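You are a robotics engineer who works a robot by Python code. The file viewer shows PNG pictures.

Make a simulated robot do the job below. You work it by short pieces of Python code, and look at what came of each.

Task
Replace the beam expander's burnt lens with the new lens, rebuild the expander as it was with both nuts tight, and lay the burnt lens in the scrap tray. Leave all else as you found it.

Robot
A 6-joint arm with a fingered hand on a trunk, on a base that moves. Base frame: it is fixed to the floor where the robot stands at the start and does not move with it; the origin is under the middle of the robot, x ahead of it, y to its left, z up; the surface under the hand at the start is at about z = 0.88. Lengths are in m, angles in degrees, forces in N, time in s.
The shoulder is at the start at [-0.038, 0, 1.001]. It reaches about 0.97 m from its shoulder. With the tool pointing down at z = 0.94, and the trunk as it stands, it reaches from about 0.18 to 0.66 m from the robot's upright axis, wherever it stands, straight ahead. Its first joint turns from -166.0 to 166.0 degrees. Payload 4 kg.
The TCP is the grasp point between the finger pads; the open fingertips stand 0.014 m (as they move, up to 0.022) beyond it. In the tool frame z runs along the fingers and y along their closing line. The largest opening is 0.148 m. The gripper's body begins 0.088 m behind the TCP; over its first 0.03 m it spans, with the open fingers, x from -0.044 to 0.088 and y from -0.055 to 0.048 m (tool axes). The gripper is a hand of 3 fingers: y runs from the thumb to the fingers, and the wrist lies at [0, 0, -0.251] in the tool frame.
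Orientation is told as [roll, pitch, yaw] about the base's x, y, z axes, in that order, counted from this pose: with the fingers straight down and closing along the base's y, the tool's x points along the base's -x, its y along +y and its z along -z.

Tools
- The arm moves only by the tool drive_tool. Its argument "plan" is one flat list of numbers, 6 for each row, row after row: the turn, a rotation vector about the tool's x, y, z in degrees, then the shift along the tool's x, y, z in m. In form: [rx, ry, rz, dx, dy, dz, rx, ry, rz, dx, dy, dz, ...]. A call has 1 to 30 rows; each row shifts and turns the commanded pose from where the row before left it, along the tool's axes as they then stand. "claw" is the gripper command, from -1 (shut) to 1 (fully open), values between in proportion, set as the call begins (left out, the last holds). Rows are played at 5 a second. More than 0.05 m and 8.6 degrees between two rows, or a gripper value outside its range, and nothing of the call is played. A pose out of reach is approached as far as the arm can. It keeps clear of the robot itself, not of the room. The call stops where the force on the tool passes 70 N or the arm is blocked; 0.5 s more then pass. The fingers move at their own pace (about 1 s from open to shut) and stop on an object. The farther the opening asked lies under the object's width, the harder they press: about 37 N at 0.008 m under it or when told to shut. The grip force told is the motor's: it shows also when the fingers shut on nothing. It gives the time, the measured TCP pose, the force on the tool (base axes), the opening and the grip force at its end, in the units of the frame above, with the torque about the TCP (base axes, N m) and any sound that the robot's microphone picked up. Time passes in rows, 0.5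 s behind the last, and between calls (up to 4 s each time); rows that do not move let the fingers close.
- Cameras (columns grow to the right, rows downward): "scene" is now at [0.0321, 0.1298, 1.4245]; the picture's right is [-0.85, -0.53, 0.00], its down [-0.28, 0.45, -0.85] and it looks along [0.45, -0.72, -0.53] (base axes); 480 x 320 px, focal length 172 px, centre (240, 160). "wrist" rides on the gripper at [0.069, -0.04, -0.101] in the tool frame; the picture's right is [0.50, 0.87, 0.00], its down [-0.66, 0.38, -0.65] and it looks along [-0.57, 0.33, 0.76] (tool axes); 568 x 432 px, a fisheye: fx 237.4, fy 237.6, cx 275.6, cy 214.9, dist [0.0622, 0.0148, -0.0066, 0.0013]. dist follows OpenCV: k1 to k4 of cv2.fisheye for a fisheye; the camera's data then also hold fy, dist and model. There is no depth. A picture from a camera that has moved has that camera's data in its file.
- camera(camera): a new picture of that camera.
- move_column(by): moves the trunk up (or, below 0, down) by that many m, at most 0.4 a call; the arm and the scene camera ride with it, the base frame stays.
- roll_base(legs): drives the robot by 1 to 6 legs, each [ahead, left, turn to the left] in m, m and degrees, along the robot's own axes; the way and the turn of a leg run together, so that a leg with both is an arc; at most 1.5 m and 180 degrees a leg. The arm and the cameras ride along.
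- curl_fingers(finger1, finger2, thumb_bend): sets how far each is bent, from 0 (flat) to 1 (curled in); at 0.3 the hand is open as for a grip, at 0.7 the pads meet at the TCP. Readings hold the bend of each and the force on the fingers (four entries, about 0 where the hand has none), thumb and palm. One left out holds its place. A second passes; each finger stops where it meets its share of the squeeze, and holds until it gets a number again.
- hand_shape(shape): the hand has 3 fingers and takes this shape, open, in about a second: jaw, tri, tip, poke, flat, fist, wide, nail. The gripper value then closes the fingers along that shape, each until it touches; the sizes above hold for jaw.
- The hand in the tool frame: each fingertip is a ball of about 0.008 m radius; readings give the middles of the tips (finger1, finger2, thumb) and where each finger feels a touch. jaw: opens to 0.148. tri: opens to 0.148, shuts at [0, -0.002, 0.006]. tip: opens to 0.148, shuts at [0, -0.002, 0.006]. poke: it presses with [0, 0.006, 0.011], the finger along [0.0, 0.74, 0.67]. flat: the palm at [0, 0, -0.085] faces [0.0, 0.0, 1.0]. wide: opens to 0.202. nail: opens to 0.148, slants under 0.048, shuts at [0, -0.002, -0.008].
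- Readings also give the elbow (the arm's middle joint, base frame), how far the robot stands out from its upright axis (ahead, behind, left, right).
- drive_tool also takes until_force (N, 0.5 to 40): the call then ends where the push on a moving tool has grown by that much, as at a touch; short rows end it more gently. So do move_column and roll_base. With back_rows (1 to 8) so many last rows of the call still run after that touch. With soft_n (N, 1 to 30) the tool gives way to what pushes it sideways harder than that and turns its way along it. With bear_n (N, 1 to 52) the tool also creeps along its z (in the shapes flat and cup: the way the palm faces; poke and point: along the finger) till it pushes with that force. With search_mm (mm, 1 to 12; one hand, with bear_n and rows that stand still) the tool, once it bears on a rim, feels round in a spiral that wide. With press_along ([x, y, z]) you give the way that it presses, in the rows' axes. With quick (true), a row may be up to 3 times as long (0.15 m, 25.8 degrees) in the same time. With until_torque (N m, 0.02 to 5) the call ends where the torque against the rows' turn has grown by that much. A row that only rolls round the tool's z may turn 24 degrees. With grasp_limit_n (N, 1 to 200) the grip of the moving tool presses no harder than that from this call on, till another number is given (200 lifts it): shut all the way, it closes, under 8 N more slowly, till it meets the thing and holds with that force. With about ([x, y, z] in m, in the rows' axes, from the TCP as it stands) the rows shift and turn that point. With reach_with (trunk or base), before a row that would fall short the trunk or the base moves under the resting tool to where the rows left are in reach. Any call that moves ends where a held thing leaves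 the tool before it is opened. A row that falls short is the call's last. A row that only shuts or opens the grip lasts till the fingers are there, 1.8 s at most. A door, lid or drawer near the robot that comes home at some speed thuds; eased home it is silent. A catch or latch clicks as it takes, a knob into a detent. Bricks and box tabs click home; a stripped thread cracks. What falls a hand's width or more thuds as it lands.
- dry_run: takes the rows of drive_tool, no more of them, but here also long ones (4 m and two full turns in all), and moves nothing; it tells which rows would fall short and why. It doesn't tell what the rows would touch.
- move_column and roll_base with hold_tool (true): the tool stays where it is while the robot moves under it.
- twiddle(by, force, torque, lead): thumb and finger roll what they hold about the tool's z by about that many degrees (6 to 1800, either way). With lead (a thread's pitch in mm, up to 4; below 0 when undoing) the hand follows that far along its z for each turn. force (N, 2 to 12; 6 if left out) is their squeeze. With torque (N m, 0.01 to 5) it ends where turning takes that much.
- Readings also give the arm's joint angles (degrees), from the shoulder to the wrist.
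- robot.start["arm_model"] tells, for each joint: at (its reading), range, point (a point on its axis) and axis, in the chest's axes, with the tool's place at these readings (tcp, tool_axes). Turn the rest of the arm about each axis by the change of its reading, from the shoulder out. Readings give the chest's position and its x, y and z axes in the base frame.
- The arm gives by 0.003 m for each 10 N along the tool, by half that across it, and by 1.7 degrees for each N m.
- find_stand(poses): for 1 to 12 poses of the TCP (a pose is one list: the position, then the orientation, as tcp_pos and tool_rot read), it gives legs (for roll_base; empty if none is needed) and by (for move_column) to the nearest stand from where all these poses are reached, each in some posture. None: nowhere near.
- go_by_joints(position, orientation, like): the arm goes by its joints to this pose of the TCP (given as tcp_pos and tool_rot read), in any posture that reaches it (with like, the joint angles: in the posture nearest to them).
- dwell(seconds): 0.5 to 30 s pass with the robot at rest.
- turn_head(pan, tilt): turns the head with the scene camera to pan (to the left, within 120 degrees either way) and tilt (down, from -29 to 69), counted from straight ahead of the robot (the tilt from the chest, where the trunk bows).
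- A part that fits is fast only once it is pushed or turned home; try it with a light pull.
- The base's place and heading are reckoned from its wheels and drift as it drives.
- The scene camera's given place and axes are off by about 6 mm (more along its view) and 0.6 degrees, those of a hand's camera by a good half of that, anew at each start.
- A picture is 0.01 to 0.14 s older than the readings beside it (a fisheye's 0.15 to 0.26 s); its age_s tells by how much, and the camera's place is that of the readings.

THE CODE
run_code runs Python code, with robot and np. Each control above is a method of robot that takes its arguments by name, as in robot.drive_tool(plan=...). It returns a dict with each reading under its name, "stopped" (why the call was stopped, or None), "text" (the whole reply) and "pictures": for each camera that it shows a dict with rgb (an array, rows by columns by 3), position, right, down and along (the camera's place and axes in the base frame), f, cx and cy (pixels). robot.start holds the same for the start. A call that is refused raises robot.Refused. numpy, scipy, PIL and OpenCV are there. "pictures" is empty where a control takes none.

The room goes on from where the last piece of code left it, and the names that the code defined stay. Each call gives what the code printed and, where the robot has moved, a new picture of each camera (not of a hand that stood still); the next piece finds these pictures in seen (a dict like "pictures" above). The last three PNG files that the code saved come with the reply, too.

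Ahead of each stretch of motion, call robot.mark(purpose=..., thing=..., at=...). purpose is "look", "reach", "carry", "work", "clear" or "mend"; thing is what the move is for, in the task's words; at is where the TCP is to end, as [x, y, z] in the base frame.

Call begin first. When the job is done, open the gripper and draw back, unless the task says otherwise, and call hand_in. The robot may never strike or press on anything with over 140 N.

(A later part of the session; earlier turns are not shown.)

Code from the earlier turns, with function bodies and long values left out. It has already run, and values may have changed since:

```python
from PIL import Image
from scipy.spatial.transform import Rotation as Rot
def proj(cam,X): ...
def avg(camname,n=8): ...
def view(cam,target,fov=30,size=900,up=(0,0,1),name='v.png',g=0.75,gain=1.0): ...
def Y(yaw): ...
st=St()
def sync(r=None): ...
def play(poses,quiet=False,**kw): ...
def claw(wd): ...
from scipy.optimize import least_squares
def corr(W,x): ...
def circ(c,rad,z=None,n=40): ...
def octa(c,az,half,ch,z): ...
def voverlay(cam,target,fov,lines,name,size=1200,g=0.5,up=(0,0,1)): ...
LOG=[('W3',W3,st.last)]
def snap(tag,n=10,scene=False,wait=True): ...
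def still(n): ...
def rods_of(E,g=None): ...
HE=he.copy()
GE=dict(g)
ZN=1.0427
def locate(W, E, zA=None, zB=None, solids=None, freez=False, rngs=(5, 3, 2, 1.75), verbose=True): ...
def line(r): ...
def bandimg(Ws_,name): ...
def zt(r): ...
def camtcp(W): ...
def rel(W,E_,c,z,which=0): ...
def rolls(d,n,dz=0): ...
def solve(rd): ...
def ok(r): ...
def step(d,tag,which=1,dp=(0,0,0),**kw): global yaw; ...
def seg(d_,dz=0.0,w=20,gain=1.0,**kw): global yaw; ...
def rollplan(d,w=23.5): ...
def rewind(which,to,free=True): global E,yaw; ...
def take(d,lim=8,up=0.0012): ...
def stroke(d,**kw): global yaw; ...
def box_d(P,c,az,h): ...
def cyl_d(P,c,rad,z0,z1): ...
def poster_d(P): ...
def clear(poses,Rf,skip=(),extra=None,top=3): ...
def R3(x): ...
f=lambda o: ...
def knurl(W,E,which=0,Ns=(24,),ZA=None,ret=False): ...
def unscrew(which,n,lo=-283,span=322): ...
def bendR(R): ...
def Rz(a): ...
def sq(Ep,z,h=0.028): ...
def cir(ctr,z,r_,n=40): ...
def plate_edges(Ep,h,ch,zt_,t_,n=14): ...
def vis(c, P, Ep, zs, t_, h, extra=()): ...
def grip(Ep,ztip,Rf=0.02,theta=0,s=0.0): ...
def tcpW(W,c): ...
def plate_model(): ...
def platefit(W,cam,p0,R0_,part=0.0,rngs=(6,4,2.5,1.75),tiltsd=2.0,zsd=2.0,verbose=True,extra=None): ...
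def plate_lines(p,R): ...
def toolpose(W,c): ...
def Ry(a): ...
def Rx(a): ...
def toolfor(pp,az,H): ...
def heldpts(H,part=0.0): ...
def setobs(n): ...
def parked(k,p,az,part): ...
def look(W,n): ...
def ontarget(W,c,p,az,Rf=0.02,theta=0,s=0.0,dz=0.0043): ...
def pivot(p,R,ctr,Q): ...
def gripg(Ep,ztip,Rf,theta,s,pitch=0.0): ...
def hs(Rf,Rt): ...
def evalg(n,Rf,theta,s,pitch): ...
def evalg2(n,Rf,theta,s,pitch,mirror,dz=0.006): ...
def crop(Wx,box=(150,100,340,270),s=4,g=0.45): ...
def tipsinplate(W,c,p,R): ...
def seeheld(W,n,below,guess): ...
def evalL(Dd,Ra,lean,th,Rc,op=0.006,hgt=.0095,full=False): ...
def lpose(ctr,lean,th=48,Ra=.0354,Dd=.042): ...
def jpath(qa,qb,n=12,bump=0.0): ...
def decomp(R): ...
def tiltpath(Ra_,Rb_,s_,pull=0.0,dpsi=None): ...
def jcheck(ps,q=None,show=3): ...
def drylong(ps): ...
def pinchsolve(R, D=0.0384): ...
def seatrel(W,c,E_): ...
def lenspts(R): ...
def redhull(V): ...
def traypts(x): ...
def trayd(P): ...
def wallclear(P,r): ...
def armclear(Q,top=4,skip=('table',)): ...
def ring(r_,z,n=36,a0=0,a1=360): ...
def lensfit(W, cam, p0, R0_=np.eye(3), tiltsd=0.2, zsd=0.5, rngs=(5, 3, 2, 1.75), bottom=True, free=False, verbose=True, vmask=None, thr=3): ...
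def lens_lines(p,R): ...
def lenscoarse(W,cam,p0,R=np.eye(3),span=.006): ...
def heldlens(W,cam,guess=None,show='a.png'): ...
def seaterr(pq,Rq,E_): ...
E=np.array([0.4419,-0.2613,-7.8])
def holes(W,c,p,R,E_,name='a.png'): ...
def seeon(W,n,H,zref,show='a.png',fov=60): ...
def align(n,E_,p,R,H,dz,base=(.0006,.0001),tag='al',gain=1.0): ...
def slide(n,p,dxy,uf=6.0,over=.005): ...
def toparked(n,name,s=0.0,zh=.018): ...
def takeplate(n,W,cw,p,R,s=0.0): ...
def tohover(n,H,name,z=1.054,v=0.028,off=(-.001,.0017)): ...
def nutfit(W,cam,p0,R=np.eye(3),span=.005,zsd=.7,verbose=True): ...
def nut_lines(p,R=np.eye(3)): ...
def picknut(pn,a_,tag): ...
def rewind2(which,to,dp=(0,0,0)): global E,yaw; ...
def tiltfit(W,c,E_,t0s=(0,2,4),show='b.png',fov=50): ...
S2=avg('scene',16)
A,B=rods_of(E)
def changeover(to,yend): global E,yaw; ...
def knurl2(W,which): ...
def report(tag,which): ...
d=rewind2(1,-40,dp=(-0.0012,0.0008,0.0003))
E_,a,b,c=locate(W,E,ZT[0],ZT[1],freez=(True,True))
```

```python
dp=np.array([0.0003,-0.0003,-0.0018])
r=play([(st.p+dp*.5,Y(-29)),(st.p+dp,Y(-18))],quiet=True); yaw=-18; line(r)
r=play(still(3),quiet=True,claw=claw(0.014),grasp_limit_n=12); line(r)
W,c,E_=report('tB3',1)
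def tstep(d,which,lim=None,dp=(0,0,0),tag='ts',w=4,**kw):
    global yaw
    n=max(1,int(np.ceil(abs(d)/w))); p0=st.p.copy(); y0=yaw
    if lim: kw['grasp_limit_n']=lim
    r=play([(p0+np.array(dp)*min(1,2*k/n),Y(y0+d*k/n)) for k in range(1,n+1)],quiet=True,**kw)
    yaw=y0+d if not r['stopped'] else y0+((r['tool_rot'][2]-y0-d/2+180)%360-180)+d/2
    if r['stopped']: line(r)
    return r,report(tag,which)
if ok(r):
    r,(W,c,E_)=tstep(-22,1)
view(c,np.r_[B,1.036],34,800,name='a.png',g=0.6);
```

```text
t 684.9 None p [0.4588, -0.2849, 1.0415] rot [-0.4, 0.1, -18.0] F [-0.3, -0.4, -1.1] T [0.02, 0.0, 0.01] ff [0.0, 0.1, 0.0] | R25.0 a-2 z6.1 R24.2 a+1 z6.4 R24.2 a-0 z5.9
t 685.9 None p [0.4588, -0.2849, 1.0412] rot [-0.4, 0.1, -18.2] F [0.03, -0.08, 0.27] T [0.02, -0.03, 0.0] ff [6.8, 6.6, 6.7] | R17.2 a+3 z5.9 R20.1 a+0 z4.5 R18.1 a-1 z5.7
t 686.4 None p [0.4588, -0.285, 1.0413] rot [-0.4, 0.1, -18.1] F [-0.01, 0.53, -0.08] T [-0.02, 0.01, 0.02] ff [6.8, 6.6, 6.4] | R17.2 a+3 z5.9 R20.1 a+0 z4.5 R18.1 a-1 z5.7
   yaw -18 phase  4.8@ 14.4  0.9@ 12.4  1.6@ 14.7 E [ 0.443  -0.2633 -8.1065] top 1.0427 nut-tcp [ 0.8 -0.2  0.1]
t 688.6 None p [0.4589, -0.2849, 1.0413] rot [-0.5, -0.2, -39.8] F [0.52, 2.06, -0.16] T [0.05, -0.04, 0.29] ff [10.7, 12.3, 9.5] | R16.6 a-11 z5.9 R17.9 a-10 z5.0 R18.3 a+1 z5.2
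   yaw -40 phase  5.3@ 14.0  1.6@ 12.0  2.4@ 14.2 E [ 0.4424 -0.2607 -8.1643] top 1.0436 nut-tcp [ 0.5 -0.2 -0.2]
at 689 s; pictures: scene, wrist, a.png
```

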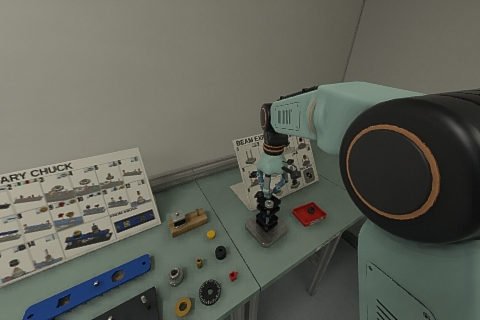

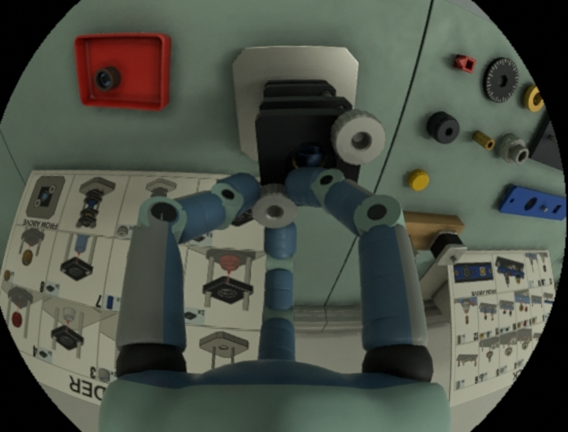

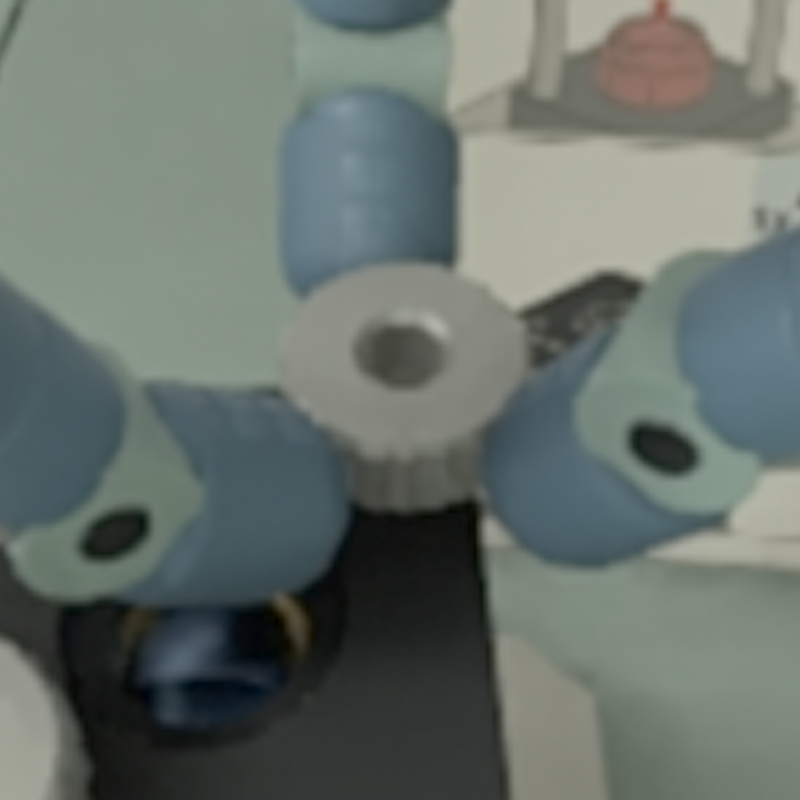

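```python
r,(W,c,E_)=tstep(-4,1,lim=20,dp=(0,0.0003,0),w=2)
if not r['stopped'] and zt(st.last).min()>0.003 and np.hypot(*st.last['force'][:2])<6:
    r,(W,c,E_)=tstep(-4,1,lim=27,w=2)
view(c,np.r_[B,1.036],34,800,name='a.png',g=0.6);
```

```text
t 689.9 None p [0.4587, -0.2842, 1.0409] rot [-0.4, -0.2, -43.6] F [-1.62, 1.97, 0.03] T [-0.04, -0.02, 0.26] ff [17.5, 20.4, 14.8] | R16.4 a-7 z4.3 R20.1 a+6 z5.0 R16.7 a+2 z5.7
   yaw -44 phase  5.1@ 13.1  1.7@ 10.8  2.8@ 12.8 E [ 0.4408 -0.2623 -7.9024] top 1.0428 nut-tcp [ 1.  -1.3  1.1]
t 691.1 None p [0.4578, -0.2834, 1.041] rot [-0.5, -0.1, -47.5] F [-4.26, 0.62, 0.04] T [-0.01, -0.02, 0.36] ff [24.2, 27.1, 20.5] | R15.8 a-11 z4.8 R20.5 a+3 z5.6 R16.7 a+2 z5.7
   yaw -48 phase  4.5@ 14.6  1.6@ 11.6  2.7@ 13.4 E [ 0.4423 -0.2623 -7.8606] top 1.0425 nut-tcp [ 1.5 -0.9  1. ]
at 691 s; pictures: scene, wrist, a.png
```

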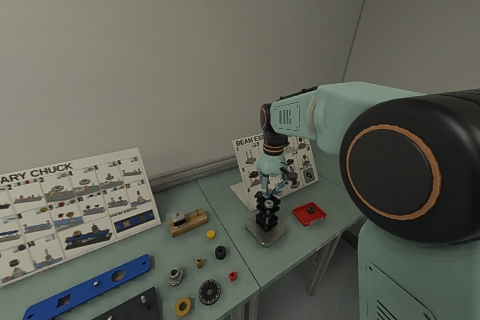

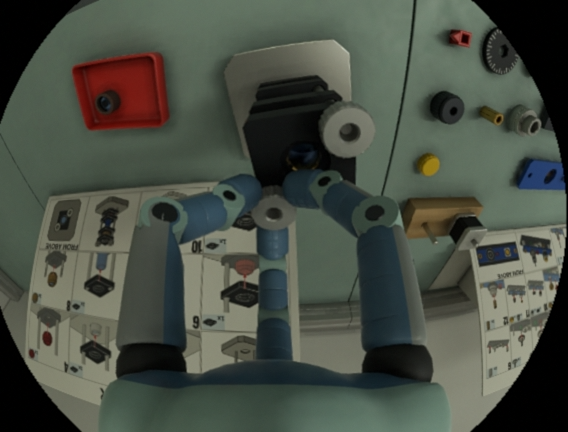

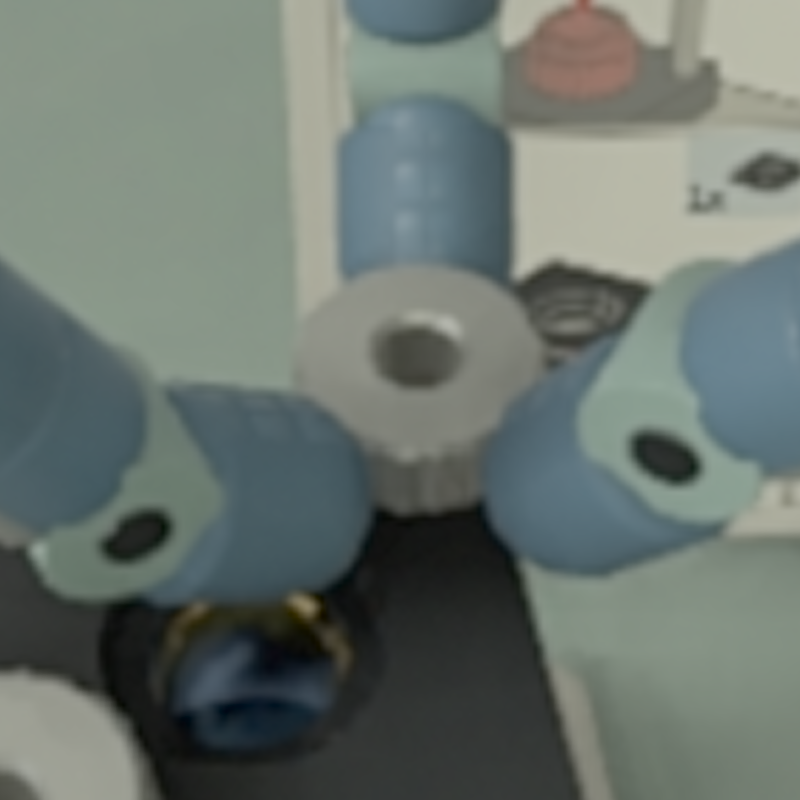

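```python
r,(W,c,E_)=tstep(-4,1,dp=(0.0005,-0.0002,0),w=2)
view(c,np.r_[B,1.036],34,800,name='a.png',g=0.6);
```

```text
t 692.3 None p [0.4577, -0.2835, 1.041] rot [-0.5, 0.0, -51.1] F [-4.48, 0.46, -0.42] T [0.01, -0.01, 0.42] ff [26.0, 28.7, 20.0] | R15.8 a-12 z5.1 R20.0 a-0 z5.3 R16.4 a+0 z4.6
   yaw -52 phase  5.5@ 14.2  1.4@ 12.4  1.2@ 13.5 E [ 0.4418 -0.2617 -7.9554] top 1.0423 nut-tcp [ 1.5 -0.7  1.4]
at 692 s; pictures: scene, wrist, a.png
```

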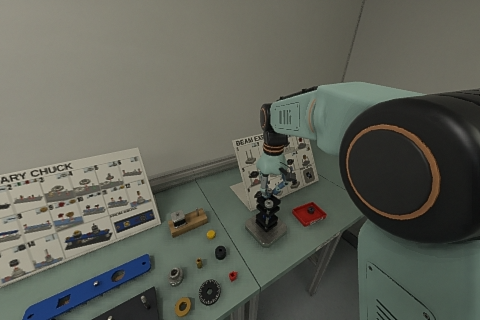

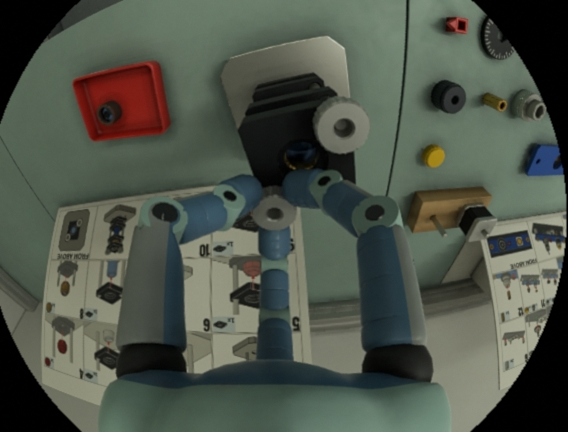

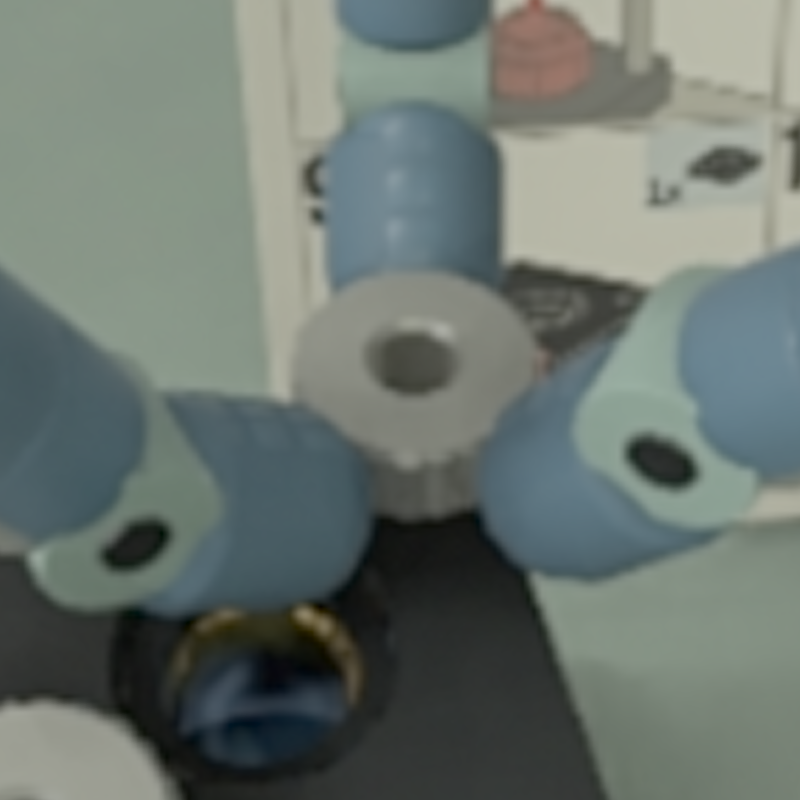

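```python
r,(W,c,E_)=tstep(-4,1,dp=(0.0003,-0.0001,0),w=2)
view(c,np.r_[B,1.036],34,800,name='a.png',g=0.6);
```

```text
t 693.5 None p [0.4559, -0.281, 1.0408] rot [-0.3, -0.1, -55.8] F [-6.31, 3.05, -1.84] T [-0.06, 0.14, 0.08] ff [18.8, 0.1, 0.1] | R11.8 a+71 z0.2 R14.4 a+84 z-6.1 R1.0 a-24 z-5.1
   yaw -56 phase  1.6@  4.6  0.2@ 11.3  1.4@ 12.9 E [ 0.4454 -0.2586 -4.3764] top 1.0427 nut-tcp [7.9 0.9 0.1]
at 694 s; pictures: scene, wrist, a.png
```

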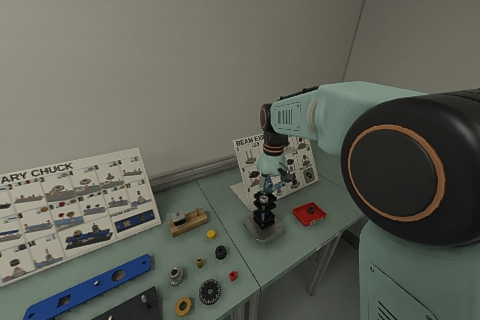

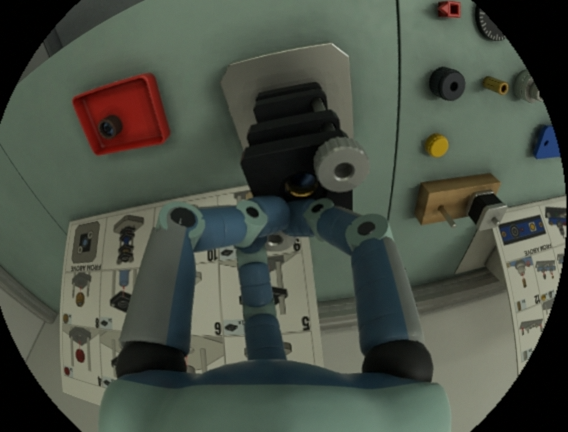

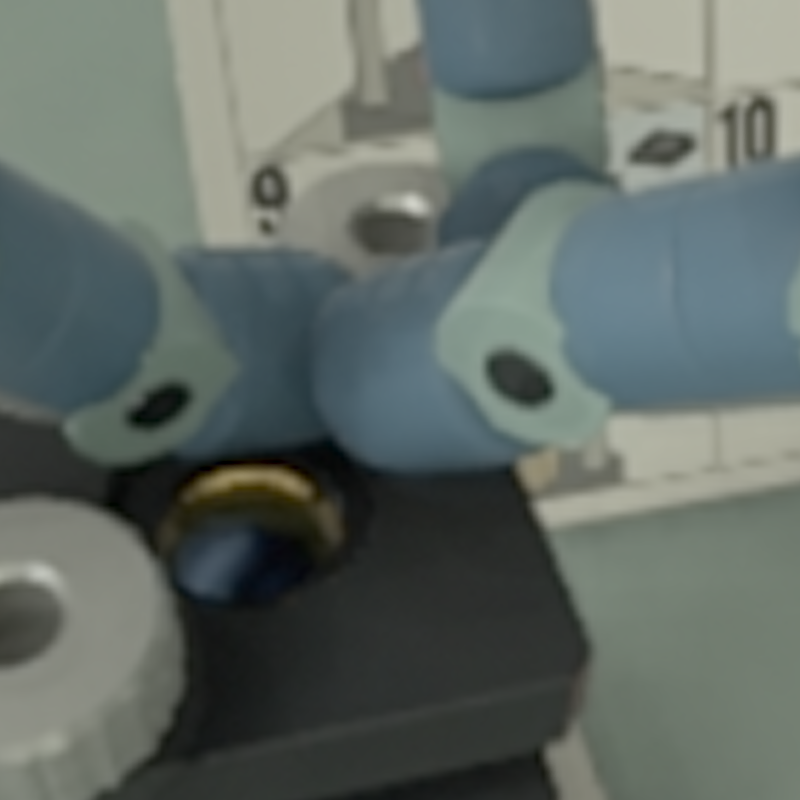

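```python
print(st.last['text'][:1500])
S3=avg('scene',16)
Image.fromarray(np.hstack([view(s_,np.r_[E[:2],0.97],24,800,name=None,g=0.6)['rgb'] for s_ in (S2,S3)])).save('b.png')
cw=corr(W,HE)
A0,B0=rods_of(E)
V=voverlay(cw,np.r_[E[:2],0.99],75,[octa(E[:2],E[2],GE['bh'],GE['bc'],GE['bz']),circ(A0,.0125,1.0427),circ(B0,.0125,1.0427)],'a.png',size=1100,g=0.55)
print(GE)
```

```text
time: 693.5
tcp_pos: [0.4559, -0.281, 1.0408]
tool_rot: [-0.3, -0.1, -55.8]
force: [-6.0, 7.7, -0.6]
mean force: [-6.31, 3.05, -1.84]
torque: [-0.06, 0.14, 0.08]
width: 0.0176
gripper_force: 25.0
shape: tip
bend: [0.73, 0.76, 0.68]
finger forces: [18.8, 0.1, 0.1, 0.0, 0.1, 0.0]
fingertips: [[-0.0023, 0.0116, 0.0002], [-0.0085, -0.0116, -0.0061], [-0.0004, -0.0009, -0.0051]]
touch: [[-0.0045, 0.0125, 0.0013], -, -]
joint angles: [20.5, 2.9, 0.0, 93.4, 3.8, 73.2, -70.4]
elbow: [0.1835, -0.0794, 1.3538]
trunk travel left (down, up): [-0.15, 0.167]
robot x, y, heading: [0.0995, -0.0427, -14.7]
stands out: [0.46, 0.316, 0.368, 0.26]
chest position: [0.0359, -0.0217, 1.0064]
chest axes: [[0.9477, -0.252, -0.1957], [0.2568, 0.9665, -0.0009], [0.1894, -0.0494, 0.9807]]
head pan, tilt: [-30.0, 30.1]
{'bh': np.float64(0.059917131490115745), 'bc': np.float64(0.014039911105383699), 'bz': np.float64(0.9034205695169867), 'rd': np.float64(0.029467007468904297), 'nr': np.float64(0.01254892742502114), 'hr': np.float64(0.00431456595575645)}
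at 694 s; pictures: b.png, a.png
```

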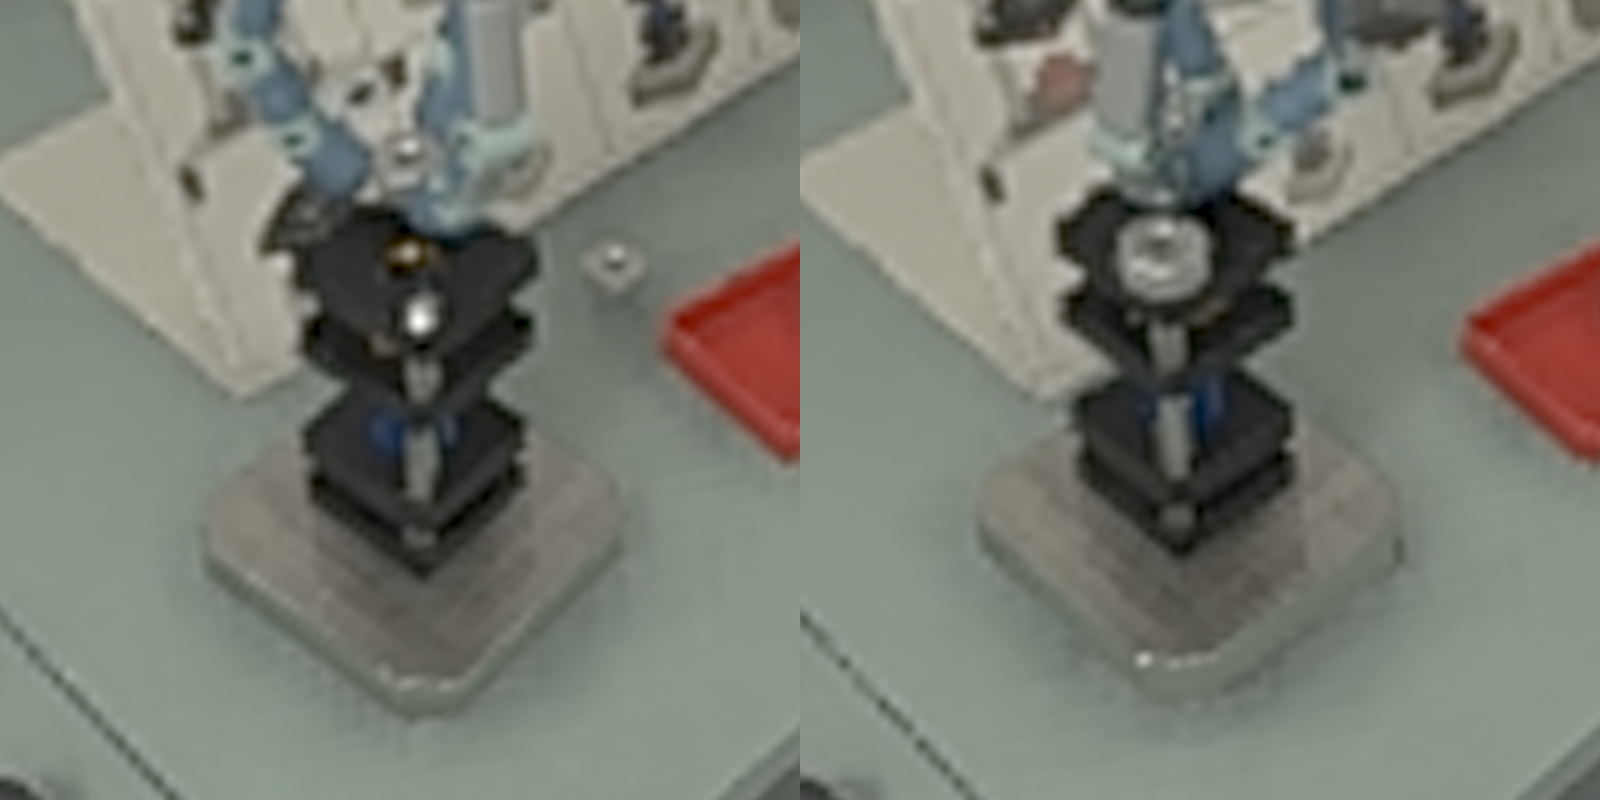

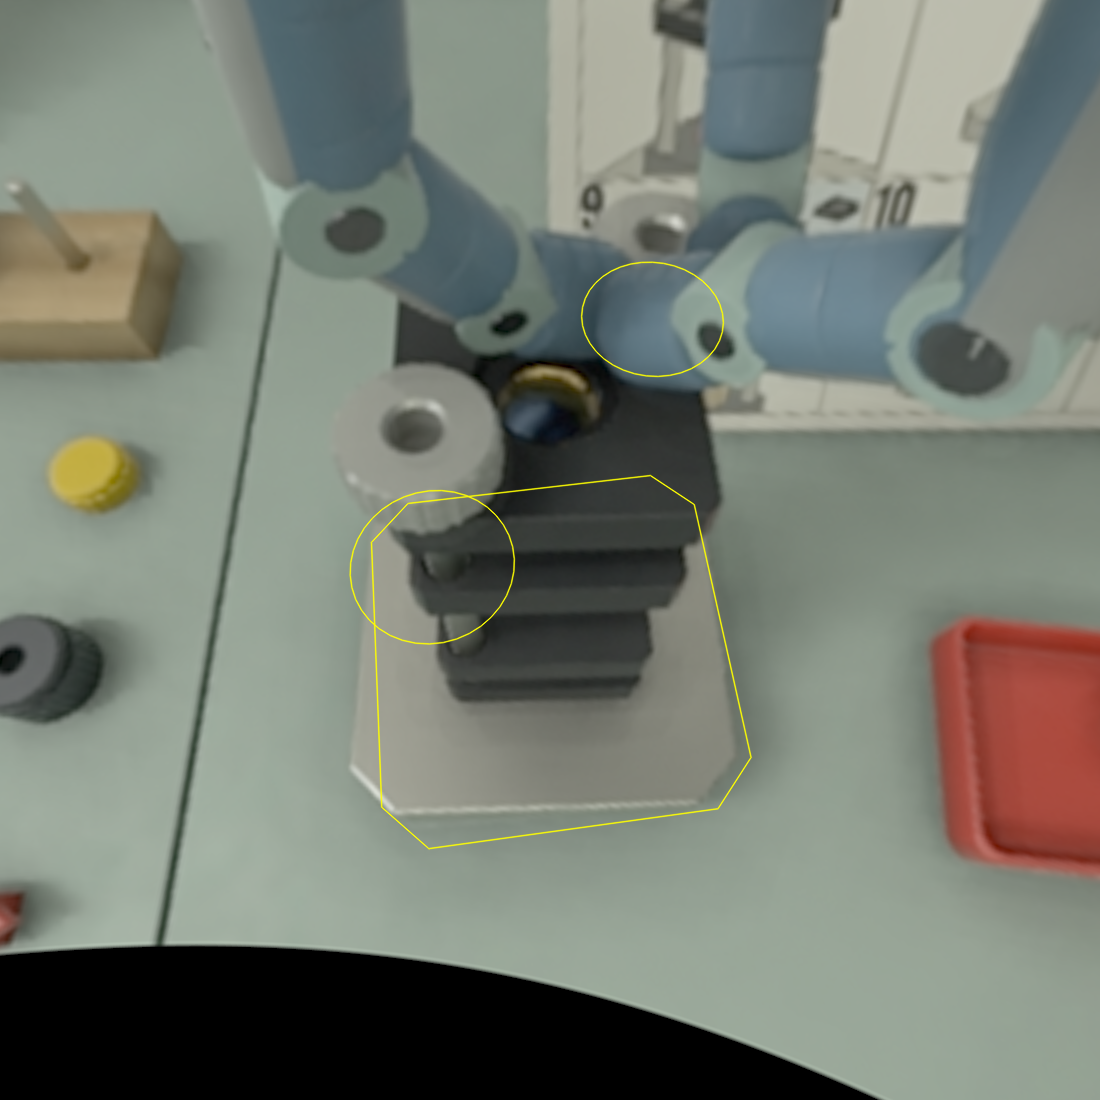

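```python
W2=avg('wrist',14); W2['rd']=st.last; cw2=corr(W2,HE)
print('picture change',np.abs(W2['rgb']-W['rgb']).mean())
o8=octa([0,0],0,GE['bh'],GE['bc'],GE['bz'])[:-1]; print(np.round(o8,3))
Al,Bl=rods_of([0,0,0])
def posed(x,P):
    R=Rot.from_rotvec(np.radians([x[3],x[4],0])).as_matrix()@Rz(x[5]); return (np.asarray(P)-[0,0,.881])@R.T+[x[0],x[1],x[2]+.881]
x0=np.array([E[0],E[1],0,0,0,E[2]])
q0=proj(V,posed(x0,o8)); print(np.round(q0))
obs=[(352,768),(397,812),(700,802),(735,765)]; idx=[int(np.argmin(np.linalg.norm(q0-np.array(t),axis=1))) for t in [(382,807),(429,848),(718,808),(751,757)]]
PP=np.r_[o8[idx],[np.r_[Al,1.0427]],[np.r_[Bl,1.0427]]]; qq=np.array(obs+[(412,428),(660,232)],float)
ob=octa([0,0],0,GE['bh'],GE['bc'],.881)[:-1]
res=lambda x: np.r_[(proj(V,posed(x,PP))-qq).ravel()/3,(posed(x,ob)[:,2].min()-.881)/.0003]
s=least_squares(res,x0,x_scale=[.001,.001,.001,1,1,1]); xl=s.x; print(np.round(xl,4),np.round(s.fun,1))
print('bottom corner heights',np.round((posed(xl,ob)[:,2]-.881)*1e3,1)); print('nuts now',np.round(posed(xl,PP[4:]),4))
voverlay(cw2,np.r_[E[:2],0.99],75,[posed(xl,np.r_[o8,o8[:1]]),posed(xl,circ(Al,.0125,1.0427)),posed(xl,circ(Bl,.0125,1.0427))],'a.png',size=1100,g=0.55)
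a_,b_=toolpose(W2,cw2); print('tool',np.round(a_,4)); print('tips',np.round(np.array(st.last['fingertips'])@b_.T+a_,4),'touch',np.round(b_@np.array([-0.0045,0.0125,0.0013])+a_,4))
```

```text
picture change 2.4697649632362073
[[ 0.06   0.046  0.903]
 [ 0.046  0.06   0.903]
 [-0.046  0.06   0.903]
 [-0.06   0.046  0.903]
 [-0.06  -0.046  0.903]
 [-0.046 -0.06   0.903]
 [ 0.046 -0.06   0.903]
 [ 0.06  -0.046  0.903]]
[[407. 503.]
 [371. 542.]
 [381. 807.]
 [428. 848.]
 [717. 808.]
 [751. 757.]
 [694. 504.]
 [650. 475.]]
[ 4.46100e-01 -2.59600e-01  6.00000e-03  1.94810e+00  4.78160e+00
 -1.40198e+01] [ 0.3 -0.4 -0.7  0.5 -0.5  1.6  1.  -2.2  0.3 -0.7 -0.3  1.2  0.2]
bottom corner heights [ 1.2  2.7 10.8 11.9 10.7  9.3  1.1  0.1]
nuts now [[ 0.4445 -0.2399  1.0502]
 [ 0.4746 -0.2903  1.0459]]
tool [ 0.4566 -0.282   1.0425]
tips [[ 0.4676 -0.2774  1.0422]
 [ 0.4518 -0.2954  1.0488]
 [ 0.4561 -0.2828  1.0476]] touch [ 0.4695 -0.2787  1.0411]
at 694 s; pictures: a.png
```

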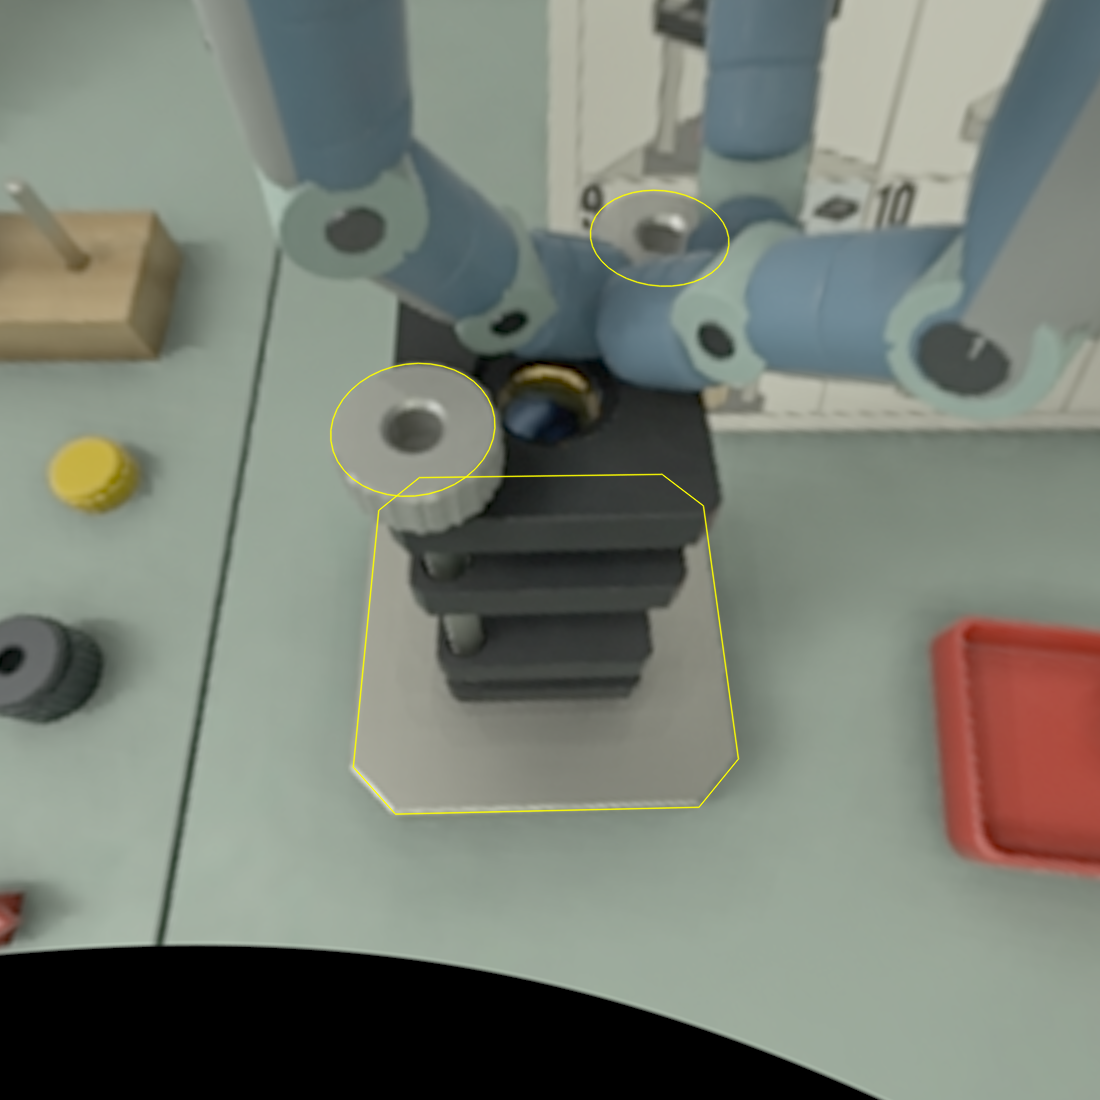

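```python
sync()
tgt=st.p+[-0.0135,0.005,-0.002]
robot.mark(purpose='mend',thing='beam expander',at=[float(v) for v in tgt])
p0=st.p.copy(); R0_=Y(-56)
fr=np.cumsum([.5,1,1.3,1.3,1.3,1.2,1,.8,.6,.4]); fr/=fr[-1]
r=play([(p0+(tgt-p0)*a,R0_) for a in fr],quiet=True); line(r); print(r['text'][-200:] if 'sound' in r['text'] else 'no sound')
W=snap('down',12); line(st.last); cw=corr(W,HE)
En=np.array([0.4458,-0.2596,-14.0]); A0,B0=rods_of(En)
V=voverlay(cw,np.r_[E[:2],0.99],75,[octa(En[:2],En[2],GE['bh'],GE['bc'],GE['bz']),circ(A0,.0125,1.0427),circ(B0,.0125,1.0427)],'a.png',size=1100,g=0.55)
```

```text
t 696.1 None p [0.4446, -0.2795, 1.0426] rot [0.1, -0.1, -56.2] F [-2.8, 1.4, 3.1] T [-0.02, 0.01, -0.02] ff [0.0, 0.0, 0.0] | R9.0 a+12 z6.4 R13.1 a+70 z2.6 R0.4 a+104 z1.0
no sound
t 696.6 None p [0.4445, -0.2796, 1.0426] rot [0.1, -0.1, -56.2] F [-3.0, 1.06, 3.68] T [-0.03, 0.0, 0.0] ff [0.1, 0.0, 0.0] | R9.0 a+12 z6.4 R13.1 a+70 z2.6 R0.4 a+104 z1.0
at 697 s; pictures: scene, wrist, a.png
```

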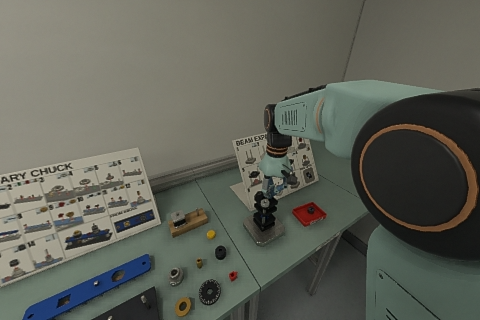

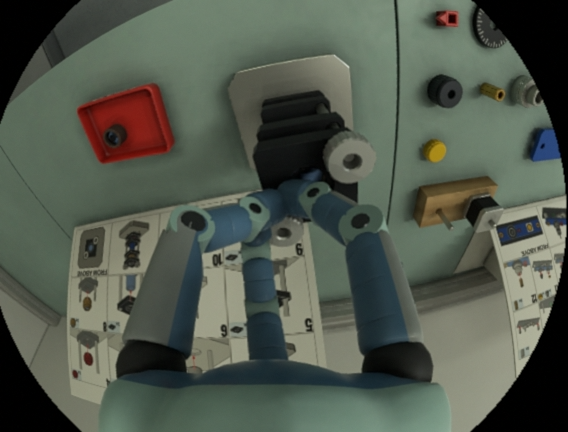

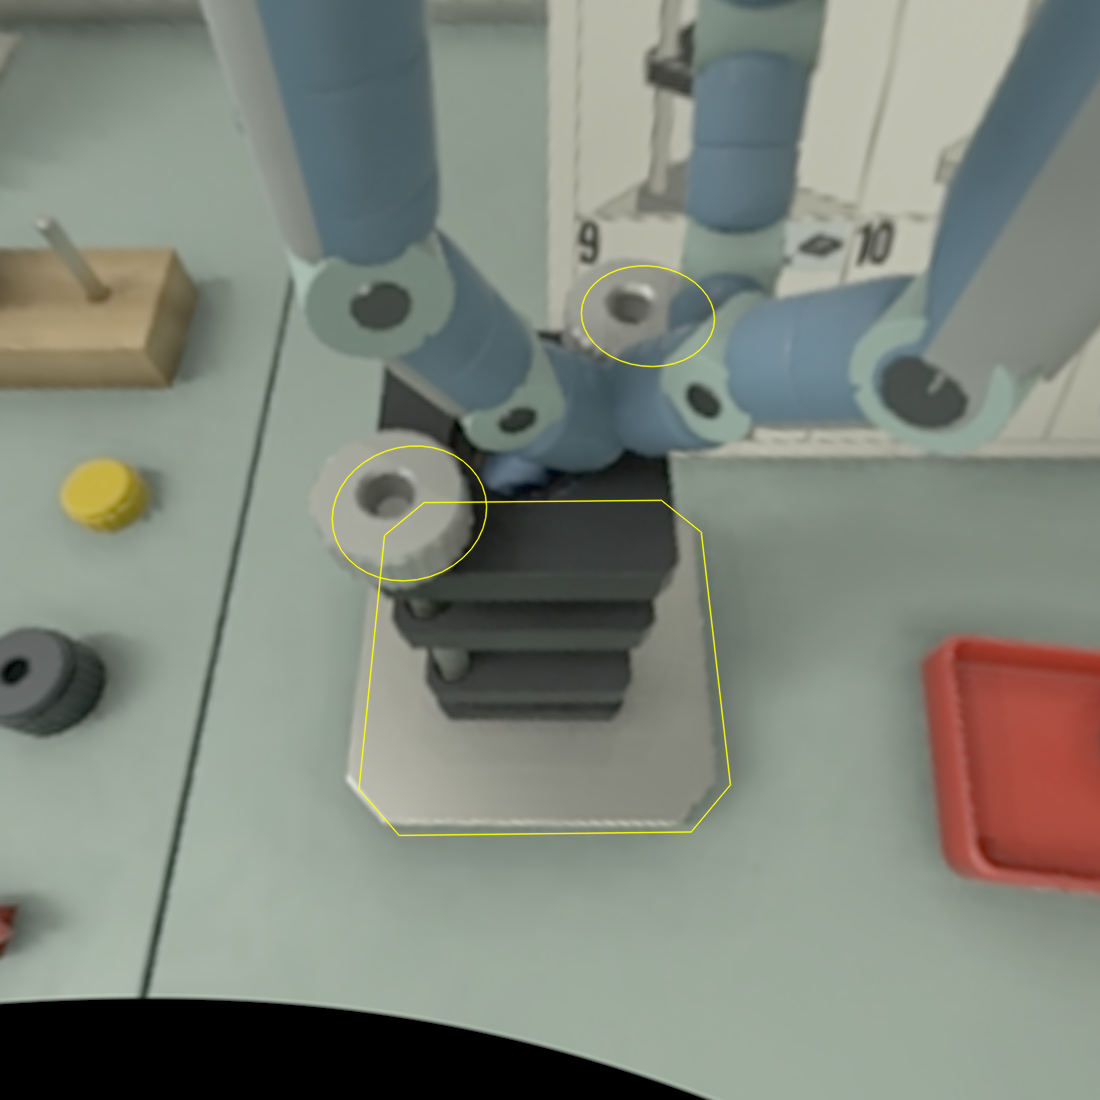

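```python
sync(); p0=st.p.copy()
r=play([(p0+[-.001,0,.004],Y(-56)),(p0+[-.0015,0,.011],Y(-56)),(p0+[-.0015,0,.019],Y(-56))],quiet=True); line(r)
assert not r['stopped']
E=np.array([0.449,-0.257,-14.0]); A,B=rods_of(E)
r=play([(np.r_[p0[:2]*.8+A*.2,1.066],Y(-56)),(np.r_[p0[:2]*.55+A*.45,1.068],Y(-56))],quiet=True,claw=claw(0.037),grasp_limit_n=12); line(r)
W=snap('up',14); line(st.last)
E_,a,b,c=locate(W,E,1.0427,1.0427,freez=(True,True),rngs=(8,5,3,2,1.75)); E=E_.copy(); A,B=rods_of(E); print(A,B)
V=voverlay(c,np.r_[E[:2],0.99],65,[octa(E[:2],E[2],GE['bh'],GE['bc'],GE['bz']),circ(A,.0125,a),circ(B,.0125,b)],'a.png',size=1100,g=0.5)
tiltfit(W,c,E_,t0s=(-1,0,1),show=None)
S4=avg('scene',16)
Image.fromarray(np.hstack([view(s_,np.r_[E[:2],0.97],24,800,name=None,g=0.6)['rgb'] for s_ in (S2,S4)])).save('b.png')
```

```text
t 697.7 stopped in row 3: the held thing left the tool; the commanded pose is now the measured one p [0.4441, -0.2819, 1.055] rot [0.3, -0.4, -56.3] F [1.6, -2.8, 10.1] T [-0.08, -0.14, -0.04] ff [0.1, 9.7, 0.1] | R15.9 a+1 z5.6 R14.4 a+18 z4.8 R15.7 a-2 z5.7
Traceback (most recent call last):
  File "code233", line 4, in <module>
    assert not r['stopped']
           ^^^^^^^^^^^^^^^^
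AssertionError
at 698 s; pictures: scene, wrist
```

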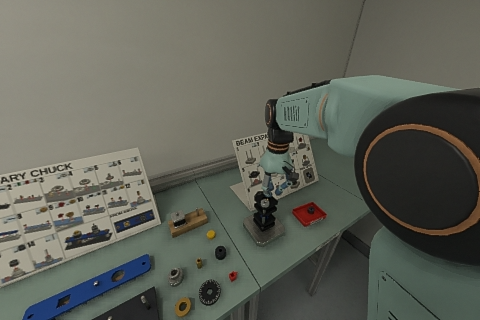

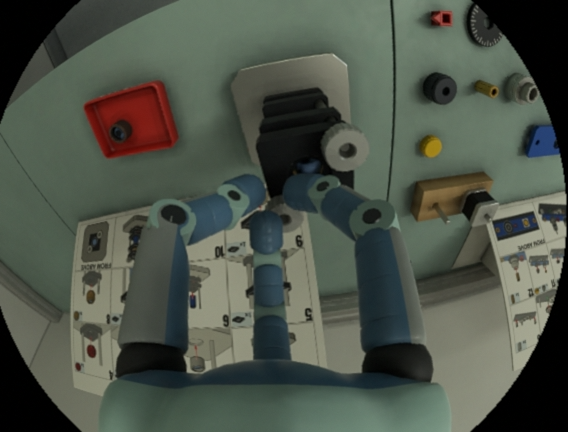

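```python
sync(); p0=st.p.copy()
r=play([(p0+[0,0,.006],Y(-56)),(p0+[0,0,.013],Y(-56))],quiet=True); line(r)
assert not r['stopped'] and max(r['finger forces'])<1
E=np.array([0.449,-0.257,-14.0]); A,B=rods_of(E)
r=play([(np.r_[p0[:2]*.85+A*.15,1.070],Y(-56)),(np.r_[p0[:2]*.6+A*.4,1.070],Y(-56))],quiet=True,claw=claw(0.037),grasp_limit_n=12); line(r)
W=snap('up',14); line(st.last)
E_,a,b,c=locate(W,E,1.0427,1.0427,freez=(True,True),rngs=(8,5,3,2,1.75)); E=E_.copy(); A,B=rods_of(E); print(A,B)
V=voverlay(c,np.r_[E[:2],0.99],65,[octa(E[:2],E[2],GE['bh'],GE['bc'],GE['bz']),circ(A,.0125,a),circ(B,.0125,b)],'a.png',size=1100,g=0.5)
tiltfit(W,c,E_,t0s=(-1,0,1),show=None)
S4=avg('scene',16)
Image.fromarray(np.hstack([view(s_,np.r_[E[:2],0.97],24,800,name=None,g=0.6)['rgb'] for s_ in (S2,S4)])).save('b.png')
```

```text
t 698.6 None p [0.4428, -0.2799, 1.0653] rot [-0.3, 0.5, -56.0] F [-0.7, 0.1, 0.0] T [-0.02, 0.0, -0.01] ff [0.0, 0.1, 0.0] | R15.9 a+1 z5.6 R15.4 a-5 z7.5 R15.7 a-2 z5.7
t 699.3 None p [0.4376, -0.2608, 1.0655] rot [-0.4, 0.4, -55.9] F [0.2, 0.5, -0.3] T [0.02, 0.02, -0.01] ff [0.1, 0.0, 0.0] | R26.6 a-2 z6.0 R26.6 a+2 z5.4 R26.0 a-0 z6.1
t 699.8 None p [0.4377, -0.2612, 1.0655] rot [-0.3, 0.4, -56.1] F [-0.23, -0.11, -0.02] T [-0.01, -0.02, 0.0] ff [0.0, 0.0, 0.1] | R26.6 a-2 z6.0 R26.6 a+2 z5.4 R26.0 a-0 z6.1
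E [  0.4491  -0.2575 -14.8992] dz,tilt [-0.1  -0.02  0.02] zA,zB 1.0433 1.0428 n 111
[ 0.43431686 -0.23202652] [ 0.46387365 -0.28301293]
   start -1 tilt toward B 0.99 across 0.82 rel [-0.3 -0.5 -0.2] az 0.4
   start 0 tilt toward B 1.29 across 0.74 rel [-0.4 -0.5 -0. ] az 0.6
   start 1 tilt toward B 1.91 across 0.30 rel [-0.5 -0.7  0.2] az 1.0
at 700 s; pictures: scene, wrist, a.png, b.png
```

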